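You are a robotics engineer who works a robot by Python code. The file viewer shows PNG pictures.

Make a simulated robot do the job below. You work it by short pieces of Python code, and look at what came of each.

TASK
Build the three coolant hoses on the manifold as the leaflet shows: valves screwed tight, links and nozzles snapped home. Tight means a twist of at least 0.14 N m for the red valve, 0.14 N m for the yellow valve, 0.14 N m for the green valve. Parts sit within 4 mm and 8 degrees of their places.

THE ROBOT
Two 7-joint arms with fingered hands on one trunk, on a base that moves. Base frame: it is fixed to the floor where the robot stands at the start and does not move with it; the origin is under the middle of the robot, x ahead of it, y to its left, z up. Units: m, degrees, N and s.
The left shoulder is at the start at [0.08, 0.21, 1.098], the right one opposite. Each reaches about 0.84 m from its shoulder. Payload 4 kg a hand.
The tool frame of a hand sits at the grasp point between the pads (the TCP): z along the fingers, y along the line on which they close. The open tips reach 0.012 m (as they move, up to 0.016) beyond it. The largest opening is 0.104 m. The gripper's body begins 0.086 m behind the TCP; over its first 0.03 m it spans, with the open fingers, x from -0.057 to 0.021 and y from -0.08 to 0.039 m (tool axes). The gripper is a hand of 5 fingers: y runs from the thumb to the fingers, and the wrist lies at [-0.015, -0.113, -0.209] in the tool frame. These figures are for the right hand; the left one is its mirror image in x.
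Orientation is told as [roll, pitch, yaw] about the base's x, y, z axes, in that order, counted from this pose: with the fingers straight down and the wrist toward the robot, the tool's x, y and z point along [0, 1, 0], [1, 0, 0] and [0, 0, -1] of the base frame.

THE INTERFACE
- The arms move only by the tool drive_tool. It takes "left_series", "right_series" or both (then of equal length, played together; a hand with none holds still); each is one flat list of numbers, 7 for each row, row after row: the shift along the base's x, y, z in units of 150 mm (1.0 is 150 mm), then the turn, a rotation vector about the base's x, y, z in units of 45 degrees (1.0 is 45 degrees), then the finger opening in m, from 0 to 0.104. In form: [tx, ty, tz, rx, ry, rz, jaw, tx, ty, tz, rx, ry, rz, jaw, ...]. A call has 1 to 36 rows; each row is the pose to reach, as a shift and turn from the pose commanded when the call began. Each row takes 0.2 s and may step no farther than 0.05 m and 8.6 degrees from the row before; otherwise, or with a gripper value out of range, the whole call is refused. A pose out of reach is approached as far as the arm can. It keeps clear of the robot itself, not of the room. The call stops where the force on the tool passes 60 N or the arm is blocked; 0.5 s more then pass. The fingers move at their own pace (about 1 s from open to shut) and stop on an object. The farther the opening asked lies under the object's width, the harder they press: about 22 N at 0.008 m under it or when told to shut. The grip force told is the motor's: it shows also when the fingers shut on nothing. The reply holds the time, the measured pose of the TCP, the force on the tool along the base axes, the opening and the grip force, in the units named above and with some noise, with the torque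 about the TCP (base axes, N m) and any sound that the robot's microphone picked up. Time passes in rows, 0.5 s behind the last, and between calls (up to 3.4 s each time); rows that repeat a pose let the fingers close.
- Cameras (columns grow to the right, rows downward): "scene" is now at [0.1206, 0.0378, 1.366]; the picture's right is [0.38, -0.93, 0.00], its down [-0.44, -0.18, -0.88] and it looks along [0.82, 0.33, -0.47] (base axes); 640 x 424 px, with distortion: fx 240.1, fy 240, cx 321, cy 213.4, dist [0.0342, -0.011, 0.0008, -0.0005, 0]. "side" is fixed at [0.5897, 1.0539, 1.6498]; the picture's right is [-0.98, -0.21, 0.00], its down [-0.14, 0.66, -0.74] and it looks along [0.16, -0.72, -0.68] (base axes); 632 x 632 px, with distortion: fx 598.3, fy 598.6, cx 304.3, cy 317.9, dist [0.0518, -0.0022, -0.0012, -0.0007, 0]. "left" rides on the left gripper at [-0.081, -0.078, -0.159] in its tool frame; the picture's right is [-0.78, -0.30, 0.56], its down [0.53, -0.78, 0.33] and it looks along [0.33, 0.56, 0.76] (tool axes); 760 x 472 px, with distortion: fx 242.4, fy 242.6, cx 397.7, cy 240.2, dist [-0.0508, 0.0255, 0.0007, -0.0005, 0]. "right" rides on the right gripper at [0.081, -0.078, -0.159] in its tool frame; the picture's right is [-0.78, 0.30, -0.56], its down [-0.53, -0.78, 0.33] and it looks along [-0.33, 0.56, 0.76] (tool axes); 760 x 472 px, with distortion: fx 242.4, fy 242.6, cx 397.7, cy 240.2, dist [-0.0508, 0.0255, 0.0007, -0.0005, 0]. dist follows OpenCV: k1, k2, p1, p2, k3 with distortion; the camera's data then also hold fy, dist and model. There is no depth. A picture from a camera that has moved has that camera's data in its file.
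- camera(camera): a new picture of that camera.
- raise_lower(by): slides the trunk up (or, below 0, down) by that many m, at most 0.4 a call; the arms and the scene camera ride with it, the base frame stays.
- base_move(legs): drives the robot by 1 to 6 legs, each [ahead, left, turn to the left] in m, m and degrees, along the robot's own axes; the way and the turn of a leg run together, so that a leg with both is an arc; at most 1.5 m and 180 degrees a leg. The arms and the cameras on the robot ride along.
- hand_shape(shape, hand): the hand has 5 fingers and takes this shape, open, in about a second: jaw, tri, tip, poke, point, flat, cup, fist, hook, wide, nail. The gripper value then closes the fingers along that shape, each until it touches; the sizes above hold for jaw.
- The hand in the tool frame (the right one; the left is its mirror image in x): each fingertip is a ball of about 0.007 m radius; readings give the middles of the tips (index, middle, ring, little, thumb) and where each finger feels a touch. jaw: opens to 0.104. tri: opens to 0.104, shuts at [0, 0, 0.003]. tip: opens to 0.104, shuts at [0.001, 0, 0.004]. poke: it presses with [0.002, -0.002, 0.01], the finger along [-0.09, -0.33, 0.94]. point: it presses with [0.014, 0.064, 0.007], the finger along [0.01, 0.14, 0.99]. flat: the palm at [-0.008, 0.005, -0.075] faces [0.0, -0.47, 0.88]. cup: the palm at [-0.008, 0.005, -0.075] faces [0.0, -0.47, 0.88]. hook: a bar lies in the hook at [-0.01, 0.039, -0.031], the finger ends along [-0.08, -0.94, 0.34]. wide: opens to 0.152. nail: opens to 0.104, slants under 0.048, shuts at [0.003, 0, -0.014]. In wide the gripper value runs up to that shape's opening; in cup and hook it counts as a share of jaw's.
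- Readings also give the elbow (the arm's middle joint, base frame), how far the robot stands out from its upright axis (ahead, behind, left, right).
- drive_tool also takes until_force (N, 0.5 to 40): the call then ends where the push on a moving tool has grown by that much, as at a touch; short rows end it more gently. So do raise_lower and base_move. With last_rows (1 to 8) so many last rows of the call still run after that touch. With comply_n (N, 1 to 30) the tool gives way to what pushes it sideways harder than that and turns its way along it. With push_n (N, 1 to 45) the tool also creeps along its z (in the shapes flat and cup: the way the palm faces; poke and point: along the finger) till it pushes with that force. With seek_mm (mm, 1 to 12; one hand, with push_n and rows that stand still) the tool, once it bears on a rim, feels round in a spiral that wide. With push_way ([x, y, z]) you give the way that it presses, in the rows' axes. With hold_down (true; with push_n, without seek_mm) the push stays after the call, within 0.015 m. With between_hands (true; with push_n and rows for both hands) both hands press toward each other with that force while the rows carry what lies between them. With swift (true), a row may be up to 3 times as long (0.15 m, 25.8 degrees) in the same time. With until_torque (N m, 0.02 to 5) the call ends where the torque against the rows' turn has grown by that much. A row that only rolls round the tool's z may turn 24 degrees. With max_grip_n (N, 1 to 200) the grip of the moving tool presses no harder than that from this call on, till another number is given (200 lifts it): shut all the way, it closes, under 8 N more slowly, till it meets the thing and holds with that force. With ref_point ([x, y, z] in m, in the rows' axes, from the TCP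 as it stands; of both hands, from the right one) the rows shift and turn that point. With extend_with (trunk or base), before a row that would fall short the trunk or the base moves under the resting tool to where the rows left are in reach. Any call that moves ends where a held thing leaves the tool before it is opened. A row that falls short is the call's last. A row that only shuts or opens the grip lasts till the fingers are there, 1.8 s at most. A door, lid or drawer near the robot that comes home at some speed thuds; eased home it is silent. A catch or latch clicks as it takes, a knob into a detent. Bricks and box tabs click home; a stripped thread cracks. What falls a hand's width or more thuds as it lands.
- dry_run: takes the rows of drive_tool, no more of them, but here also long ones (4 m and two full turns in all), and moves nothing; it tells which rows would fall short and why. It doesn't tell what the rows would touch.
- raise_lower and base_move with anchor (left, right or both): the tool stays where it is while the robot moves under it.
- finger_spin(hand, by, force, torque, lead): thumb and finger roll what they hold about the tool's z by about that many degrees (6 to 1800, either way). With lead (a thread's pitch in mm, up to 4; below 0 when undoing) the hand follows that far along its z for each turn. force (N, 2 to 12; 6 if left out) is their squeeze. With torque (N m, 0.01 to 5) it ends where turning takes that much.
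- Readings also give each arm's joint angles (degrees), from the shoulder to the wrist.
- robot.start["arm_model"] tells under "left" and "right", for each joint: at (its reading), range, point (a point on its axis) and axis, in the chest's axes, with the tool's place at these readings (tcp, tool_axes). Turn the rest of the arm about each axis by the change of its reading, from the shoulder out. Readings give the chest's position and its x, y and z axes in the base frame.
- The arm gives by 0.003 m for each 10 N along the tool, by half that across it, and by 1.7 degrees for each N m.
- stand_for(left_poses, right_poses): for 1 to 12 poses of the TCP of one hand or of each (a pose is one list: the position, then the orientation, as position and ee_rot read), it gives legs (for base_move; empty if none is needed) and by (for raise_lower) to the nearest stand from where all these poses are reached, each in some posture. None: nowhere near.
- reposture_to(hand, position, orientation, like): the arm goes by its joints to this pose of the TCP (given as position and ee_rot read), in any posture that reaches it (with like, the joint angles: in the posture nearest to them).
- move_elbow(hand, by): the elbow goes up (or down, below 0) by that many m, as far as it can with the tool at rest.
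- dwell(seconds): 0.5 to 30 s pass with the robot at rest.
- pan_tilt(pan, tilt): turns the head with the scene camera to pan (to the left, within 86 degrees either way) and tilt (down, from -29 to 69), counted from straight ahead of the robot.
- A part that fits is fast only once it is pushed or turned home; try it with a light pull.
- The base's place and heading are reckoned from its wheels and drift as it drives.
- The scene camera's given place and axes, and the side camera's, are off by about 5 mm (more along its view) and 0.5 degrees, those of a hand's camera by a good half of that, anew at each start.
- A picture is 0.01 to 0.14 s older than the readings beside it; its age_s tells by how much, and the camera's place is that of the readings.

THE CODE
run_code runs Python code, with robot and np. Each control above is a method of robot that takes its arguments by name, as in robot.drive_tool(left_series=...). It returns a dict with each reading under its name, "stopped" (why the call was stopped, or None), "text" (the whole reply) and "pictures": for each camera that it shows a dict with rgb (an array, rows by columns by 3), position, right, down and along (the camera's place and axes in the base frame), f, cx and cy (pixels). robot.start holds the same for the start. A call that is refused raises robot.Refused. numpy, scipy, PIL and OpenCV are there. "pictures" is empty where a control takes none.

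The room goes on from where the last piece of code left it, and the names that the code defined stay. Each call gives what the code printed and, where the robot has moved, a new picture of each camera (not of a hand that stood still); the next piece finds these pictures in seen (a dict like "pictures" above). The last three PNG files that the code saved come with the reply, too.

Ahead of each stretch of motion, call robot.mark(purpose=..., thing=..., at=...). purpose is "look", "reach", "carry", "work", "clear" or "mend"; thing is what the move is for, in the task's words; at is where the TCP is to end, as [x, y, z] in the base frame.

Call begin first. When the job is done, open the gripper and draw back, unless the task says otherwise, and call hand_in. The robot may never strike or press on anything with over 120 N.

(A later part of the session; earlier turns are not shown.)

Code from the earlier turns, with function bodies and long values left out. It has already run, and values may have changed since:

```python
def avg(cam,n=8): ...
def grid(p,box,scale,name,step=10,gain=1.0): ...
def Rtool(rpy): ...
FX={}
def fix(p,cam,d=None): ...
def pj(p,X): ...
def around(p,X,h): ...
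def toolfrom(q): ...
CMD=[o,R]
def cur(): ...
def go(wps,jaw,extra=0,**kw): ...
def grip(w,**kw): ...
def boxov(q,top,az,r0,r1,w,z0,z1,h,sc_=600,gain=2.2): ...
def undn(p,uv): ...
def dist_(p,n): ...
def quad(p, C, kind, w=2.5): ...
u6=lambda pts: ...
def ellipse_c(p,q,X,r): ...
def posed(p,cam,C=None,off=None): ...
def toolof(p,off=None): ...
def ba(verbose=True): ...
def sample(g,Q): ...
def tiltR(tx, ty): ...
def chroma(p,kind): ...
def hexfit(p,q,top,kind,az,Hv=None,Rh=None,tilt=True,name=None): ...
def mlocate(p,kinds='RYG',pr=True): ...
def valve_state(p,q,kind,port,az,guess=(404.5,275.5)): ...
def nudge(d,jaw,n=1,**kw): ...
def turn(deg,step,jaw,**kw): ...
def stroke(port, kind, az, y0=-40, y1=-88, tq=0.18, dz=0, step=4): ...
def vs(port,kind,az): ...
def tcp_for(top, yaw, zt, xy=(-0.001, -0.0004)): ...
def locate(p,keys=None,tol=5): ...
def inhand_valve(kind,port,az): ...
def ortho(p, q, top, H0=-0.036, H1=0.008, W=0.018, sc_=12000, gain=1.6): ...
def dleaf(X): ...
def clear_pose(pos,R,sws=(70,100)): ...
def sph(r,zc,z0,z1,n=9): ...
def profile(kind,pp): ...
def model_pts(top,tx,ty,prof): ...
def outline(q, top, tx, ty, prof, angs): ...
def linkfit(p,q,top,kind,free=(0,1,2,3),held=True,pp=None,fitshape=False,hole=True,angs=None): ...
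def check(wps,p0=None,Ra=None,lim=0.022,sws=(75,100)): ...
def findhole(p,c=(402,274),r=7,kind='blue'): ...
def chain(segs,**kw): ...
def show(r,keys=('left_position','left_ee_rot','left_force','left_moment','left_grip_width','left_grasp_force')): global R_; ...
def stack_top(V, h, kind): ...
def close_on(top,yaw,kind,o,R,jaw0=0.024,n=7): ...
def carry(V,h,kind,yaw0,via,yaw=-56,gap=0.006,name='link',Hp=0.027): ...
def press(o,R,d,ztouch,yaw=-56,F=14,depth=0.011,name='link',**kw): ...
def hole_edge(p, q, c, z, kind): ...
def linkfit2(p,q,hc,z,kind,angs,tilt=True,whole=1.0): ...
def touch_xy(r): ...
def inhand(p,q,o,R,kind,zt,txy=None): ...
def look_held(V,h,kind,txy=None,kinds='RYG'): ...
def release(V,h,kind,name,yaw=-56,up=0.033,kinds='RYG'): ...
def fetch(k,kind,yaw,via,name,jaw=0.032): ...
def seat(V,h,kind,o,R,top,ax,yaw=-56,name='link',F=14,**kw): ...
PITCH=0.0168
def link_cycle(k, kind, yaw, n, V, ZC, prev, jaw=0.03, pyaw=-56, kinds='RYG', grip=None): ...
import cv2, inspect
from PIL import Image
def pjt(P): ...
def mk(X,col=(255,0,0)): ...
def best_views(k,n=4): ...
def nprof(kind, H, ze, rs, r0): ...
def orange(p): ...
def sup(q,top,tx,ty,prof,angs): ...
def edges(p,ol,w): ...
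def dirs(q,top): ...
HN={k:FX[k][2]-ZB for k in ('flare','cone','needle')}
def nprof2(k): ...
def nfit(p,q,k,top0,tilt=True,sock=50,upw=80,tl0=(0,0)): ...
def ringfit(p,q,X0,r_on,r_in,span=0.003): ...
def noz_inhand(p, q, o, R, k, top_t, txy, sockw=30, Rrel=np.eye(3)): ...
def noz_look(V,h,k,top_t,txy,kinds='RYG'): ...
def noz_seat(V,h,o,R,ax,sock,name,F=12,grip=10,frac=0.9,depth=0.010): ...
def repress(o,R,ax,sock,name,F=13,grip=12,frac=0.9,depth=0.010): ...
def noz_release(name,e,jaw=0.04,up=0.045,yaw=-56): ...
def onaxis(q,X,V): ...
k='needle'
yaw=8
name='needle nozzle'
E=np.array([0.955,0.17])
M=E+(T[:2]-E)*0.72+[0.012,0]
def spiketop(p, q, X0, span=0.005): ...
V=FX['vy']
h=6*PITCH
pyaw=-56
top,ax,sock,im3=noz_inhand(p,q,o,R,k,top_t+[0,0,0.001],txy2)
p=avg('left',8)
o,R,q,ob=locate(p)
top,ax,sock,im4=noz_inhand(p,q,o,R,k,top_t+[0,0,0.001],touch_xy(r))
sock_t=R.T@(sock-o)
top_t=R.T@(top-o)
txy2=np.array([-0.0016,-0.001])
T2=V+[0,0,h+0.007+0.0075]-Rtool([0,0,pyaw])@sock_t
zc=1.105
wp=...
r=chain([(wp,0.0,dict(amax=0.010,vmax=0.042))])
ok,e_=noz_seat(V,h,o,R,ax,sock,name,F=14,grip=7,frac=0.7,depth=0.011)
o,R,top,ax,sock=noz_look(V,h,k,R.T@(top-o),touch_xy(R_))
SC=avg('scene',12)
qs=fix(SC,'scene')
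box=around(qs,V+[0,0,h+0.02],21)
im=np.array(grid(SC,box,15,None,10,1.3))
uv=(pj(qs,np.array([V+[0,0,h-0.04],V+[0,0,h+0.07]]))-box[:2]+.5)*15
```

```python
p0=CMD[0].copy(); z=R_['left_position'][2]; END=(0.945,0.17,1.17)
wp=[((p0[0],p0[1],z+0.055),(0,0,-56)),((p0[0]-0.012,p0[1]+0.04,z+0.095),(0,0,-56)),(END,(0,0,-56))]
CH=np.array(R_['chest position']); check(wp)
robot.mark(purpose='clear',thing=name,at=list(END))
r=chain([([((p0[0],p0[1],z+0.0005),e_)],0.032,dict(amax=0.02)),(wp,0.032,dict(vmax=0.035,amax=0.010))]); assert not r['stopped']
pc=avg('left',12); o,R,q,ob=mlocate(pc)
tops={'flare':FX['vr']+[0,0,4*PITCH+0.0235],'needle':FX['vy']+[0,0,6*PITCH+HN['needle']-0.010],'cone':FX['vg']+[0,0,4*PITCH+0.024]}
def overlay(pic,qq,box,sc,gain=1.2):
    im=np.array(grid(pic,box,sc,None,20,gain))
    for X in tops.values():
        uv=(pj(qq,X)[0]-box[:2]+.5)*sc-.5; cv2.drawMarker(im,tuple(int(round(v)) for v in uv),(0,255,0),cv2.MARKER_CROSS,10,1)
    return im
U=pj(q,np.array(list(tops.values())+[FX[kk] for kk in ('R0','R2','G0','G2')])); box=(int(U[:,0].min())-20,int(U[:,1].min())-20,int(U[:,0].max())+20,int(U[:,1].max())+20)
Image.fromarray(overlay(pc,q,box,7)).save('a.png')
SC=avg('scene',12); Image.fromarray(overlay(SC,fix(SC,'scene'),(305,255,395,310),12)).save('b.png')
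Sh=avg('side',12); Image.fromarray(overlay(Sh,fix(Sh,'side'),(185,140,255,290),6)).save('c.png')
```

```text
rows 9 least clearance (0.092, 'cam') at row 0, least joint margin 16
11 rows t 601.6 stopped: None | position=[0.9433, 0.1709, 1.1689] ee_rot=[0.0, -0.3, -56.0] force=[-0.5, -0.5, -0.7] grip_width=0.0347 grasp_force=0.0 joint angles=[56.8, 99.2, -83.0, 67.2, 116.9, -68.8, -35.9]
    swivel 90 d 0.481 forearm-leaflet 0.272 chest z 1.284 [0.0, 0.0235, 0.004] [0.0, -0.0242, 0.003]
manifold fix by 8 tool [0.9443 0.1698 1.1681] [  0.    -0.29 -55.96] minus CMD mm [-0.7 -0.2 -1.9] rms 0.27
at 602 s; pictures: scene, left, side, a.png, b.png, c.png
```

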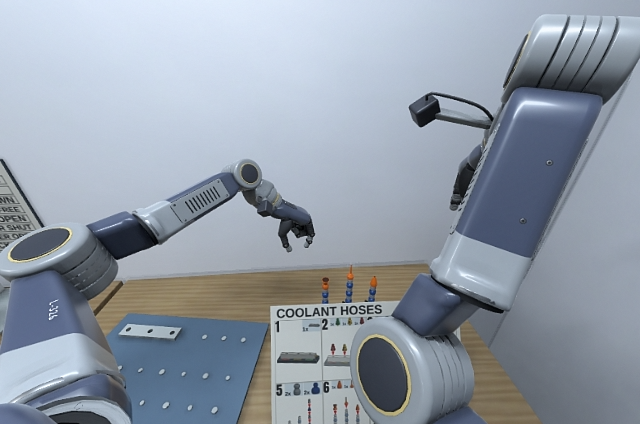

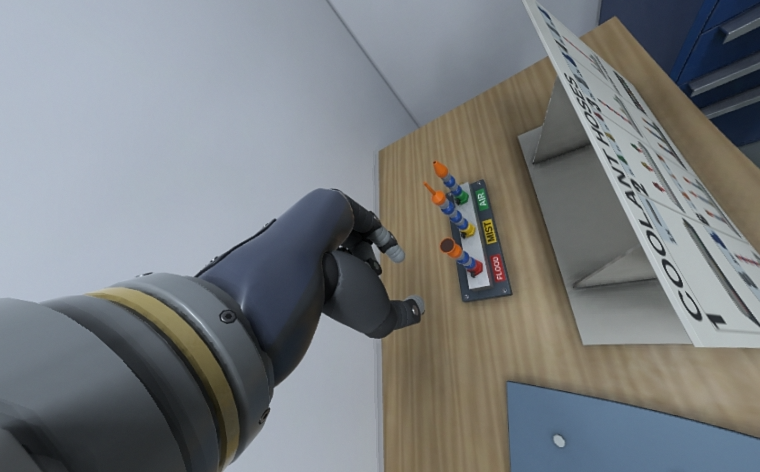

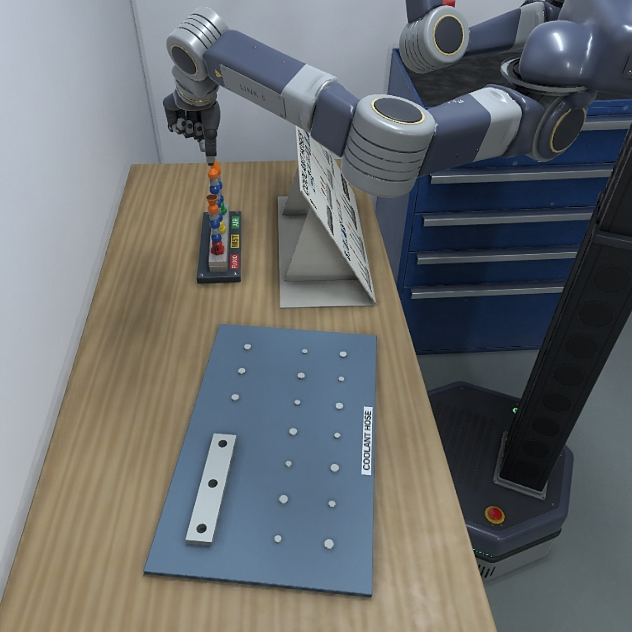

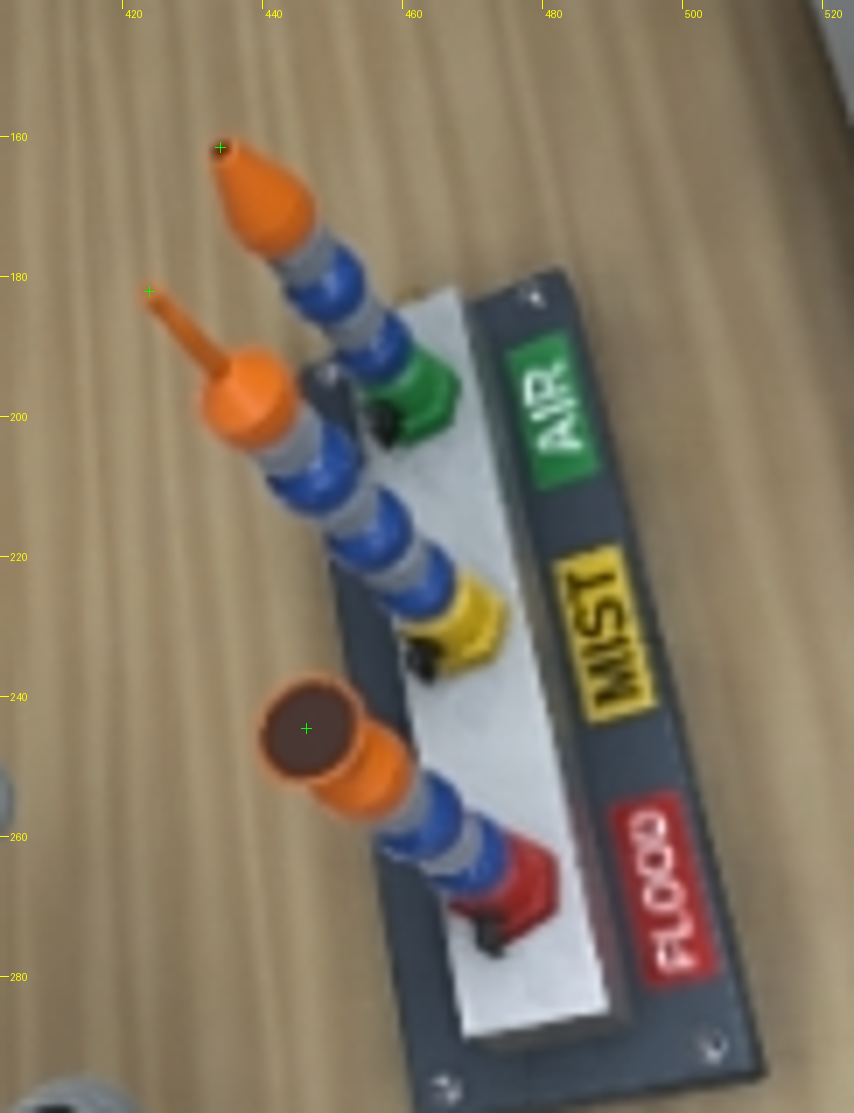

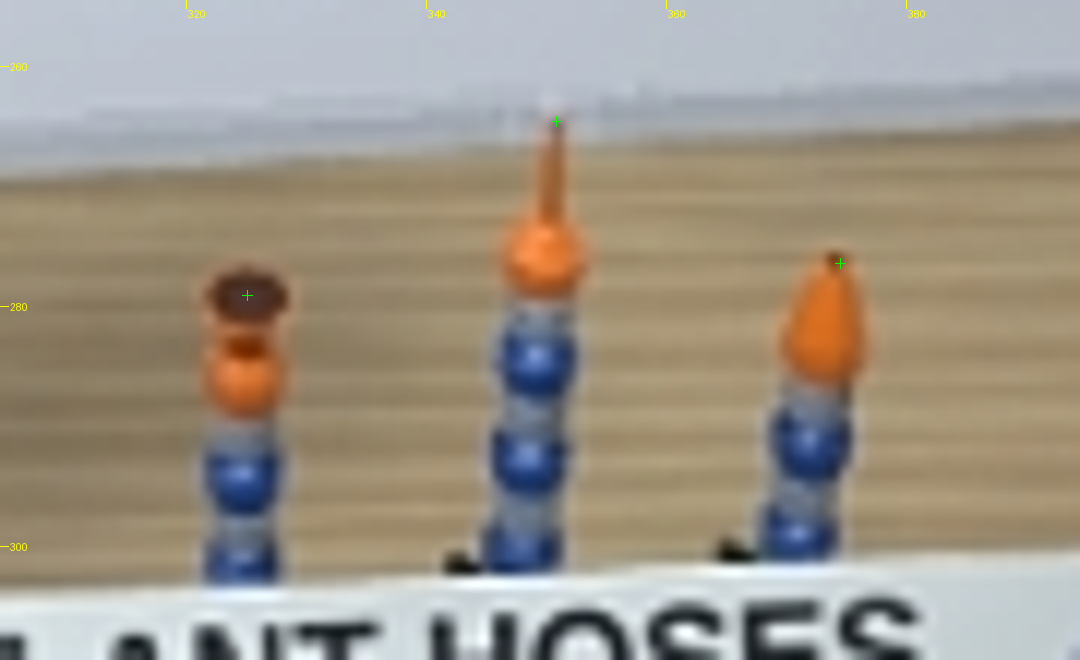

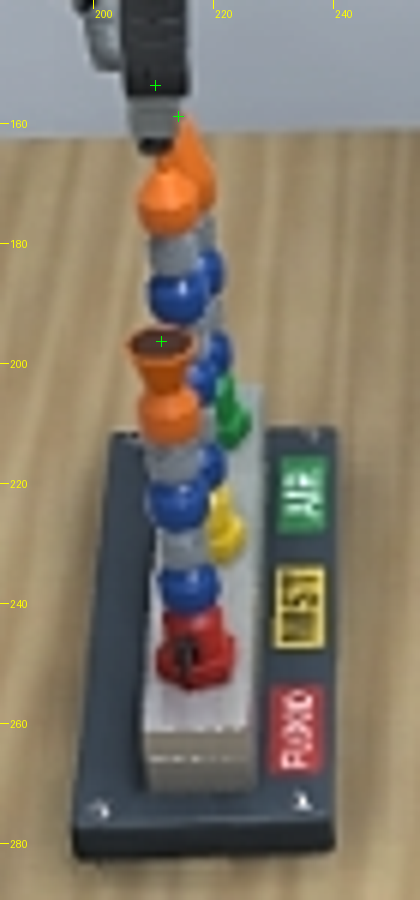

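```python
Rr_=avg('right',12); Image.fromarray(np.array(grid(Rr_,(0,260,380,450),3.5,None,50,1.15))).save('a.png')
s0=robot.start['pictures']['side']['rgb']; Image.fromarray(np.hstack([s0[80:610,100:420],Sh['rgb'][80:610,100:420]])).resize((1280,1060),Image.BICUBIC).save('b.png')
c=[(n,v['rgb'].shape) for n,v in globals().items() if isinstance(v,dict) and 'rgb' in v and v['rgb'].shape[1]==640]; print(c)
Image.fromarray(np.array(grid(SC,(265,295,470,424),6,None,50,1.1))).save('c.png')
```

```text
[('S3s', (424, 640, 3)), ('C7', (424, 640, 3)), ('qs', (424, 640, 3)), ('qC', (424, 640, 3)), ('Ch', (424, 640, 3)), ('qc', (424, 640, 3)), ('S2', (424, 640, 3)), ('SCn', (424, 640, 3)), ('pic', (424, 640, 3)), ('SC', (424, 640, 3))]
at 602 s; pictures: a.png, b.png, c.png
```

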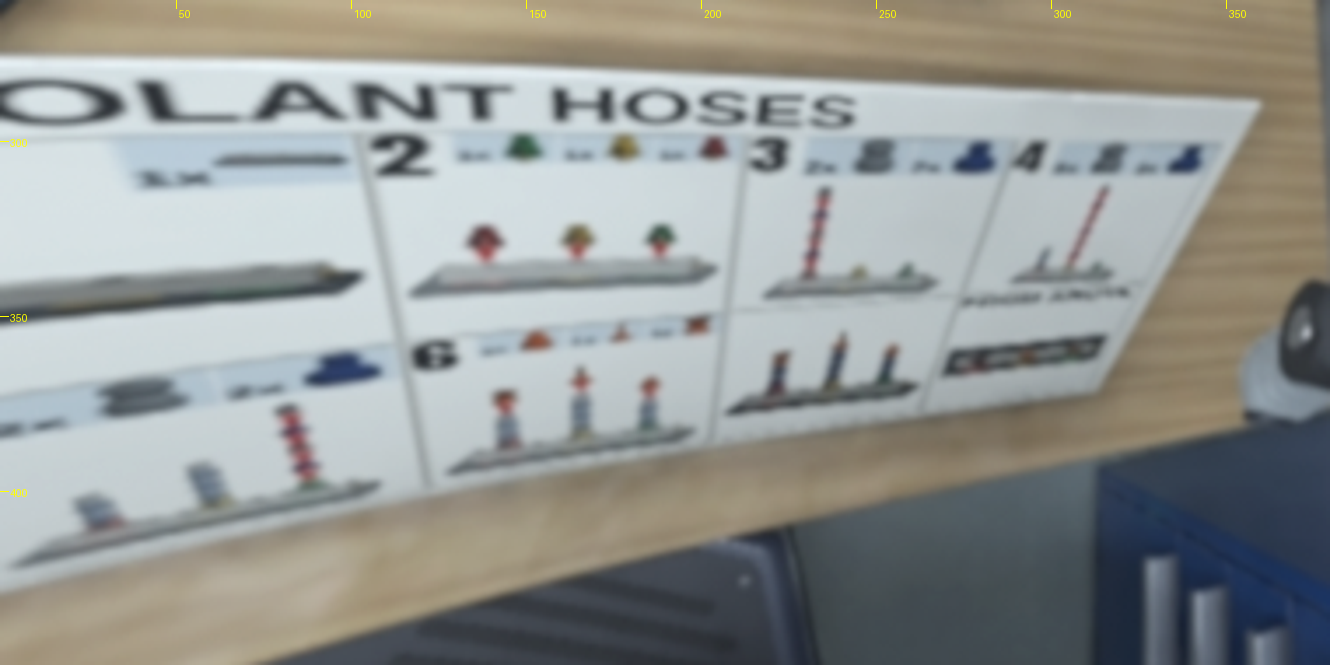

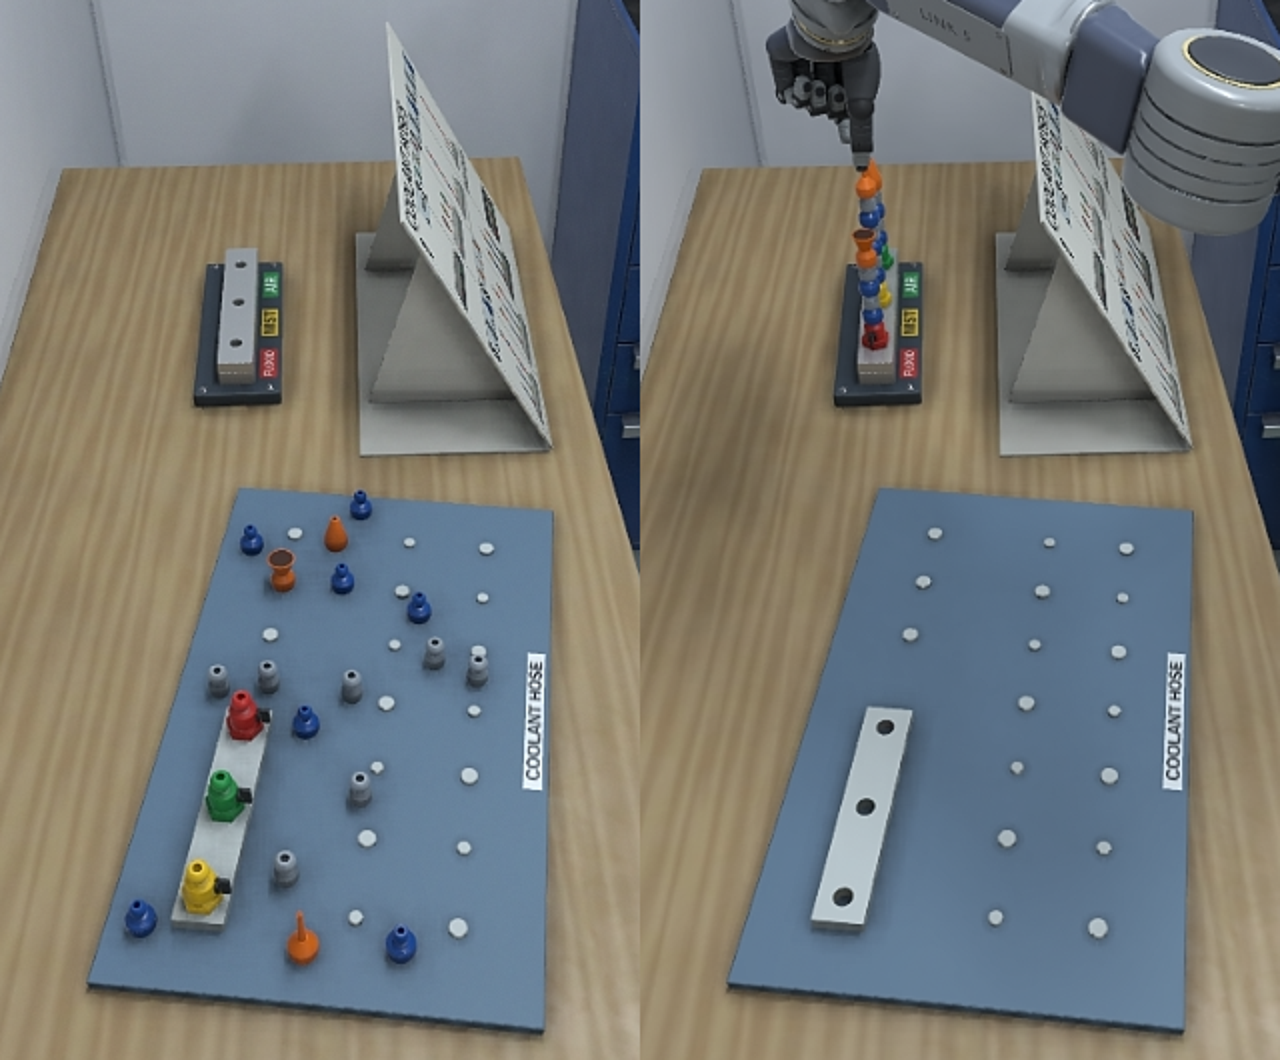

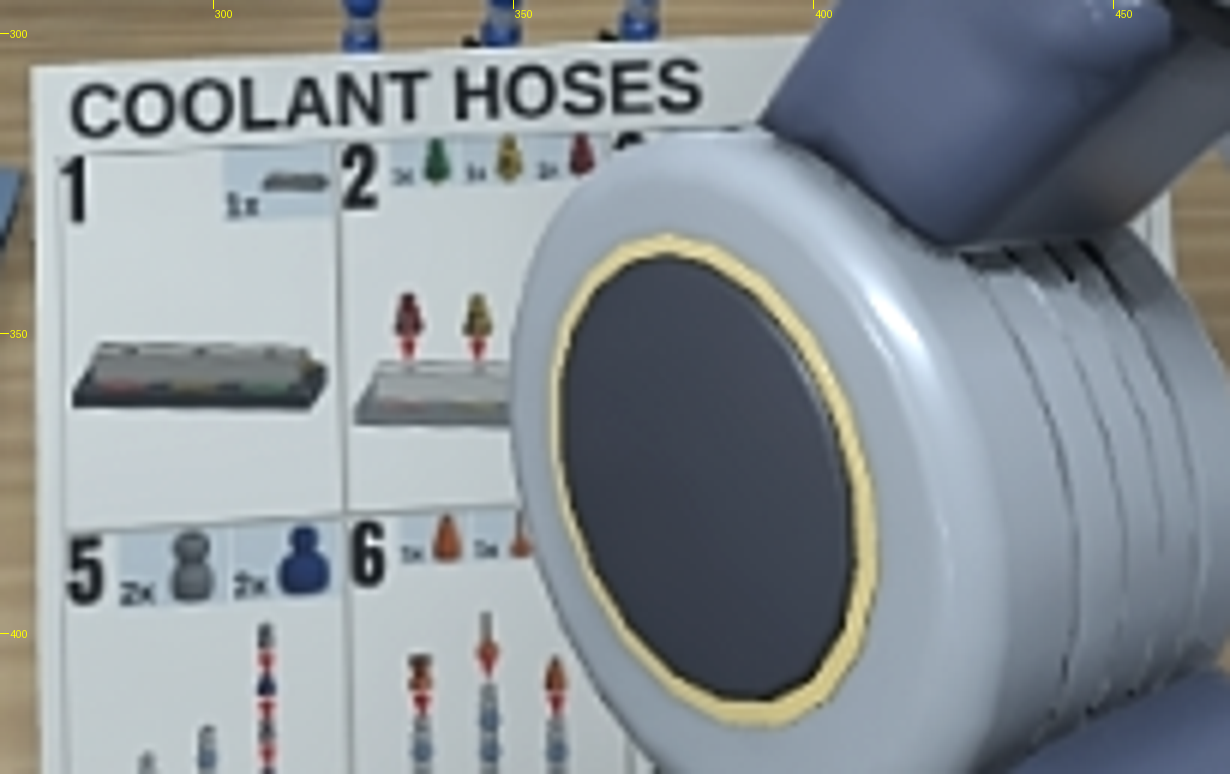

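Request:
hand_in()

```text
Handed in.
```

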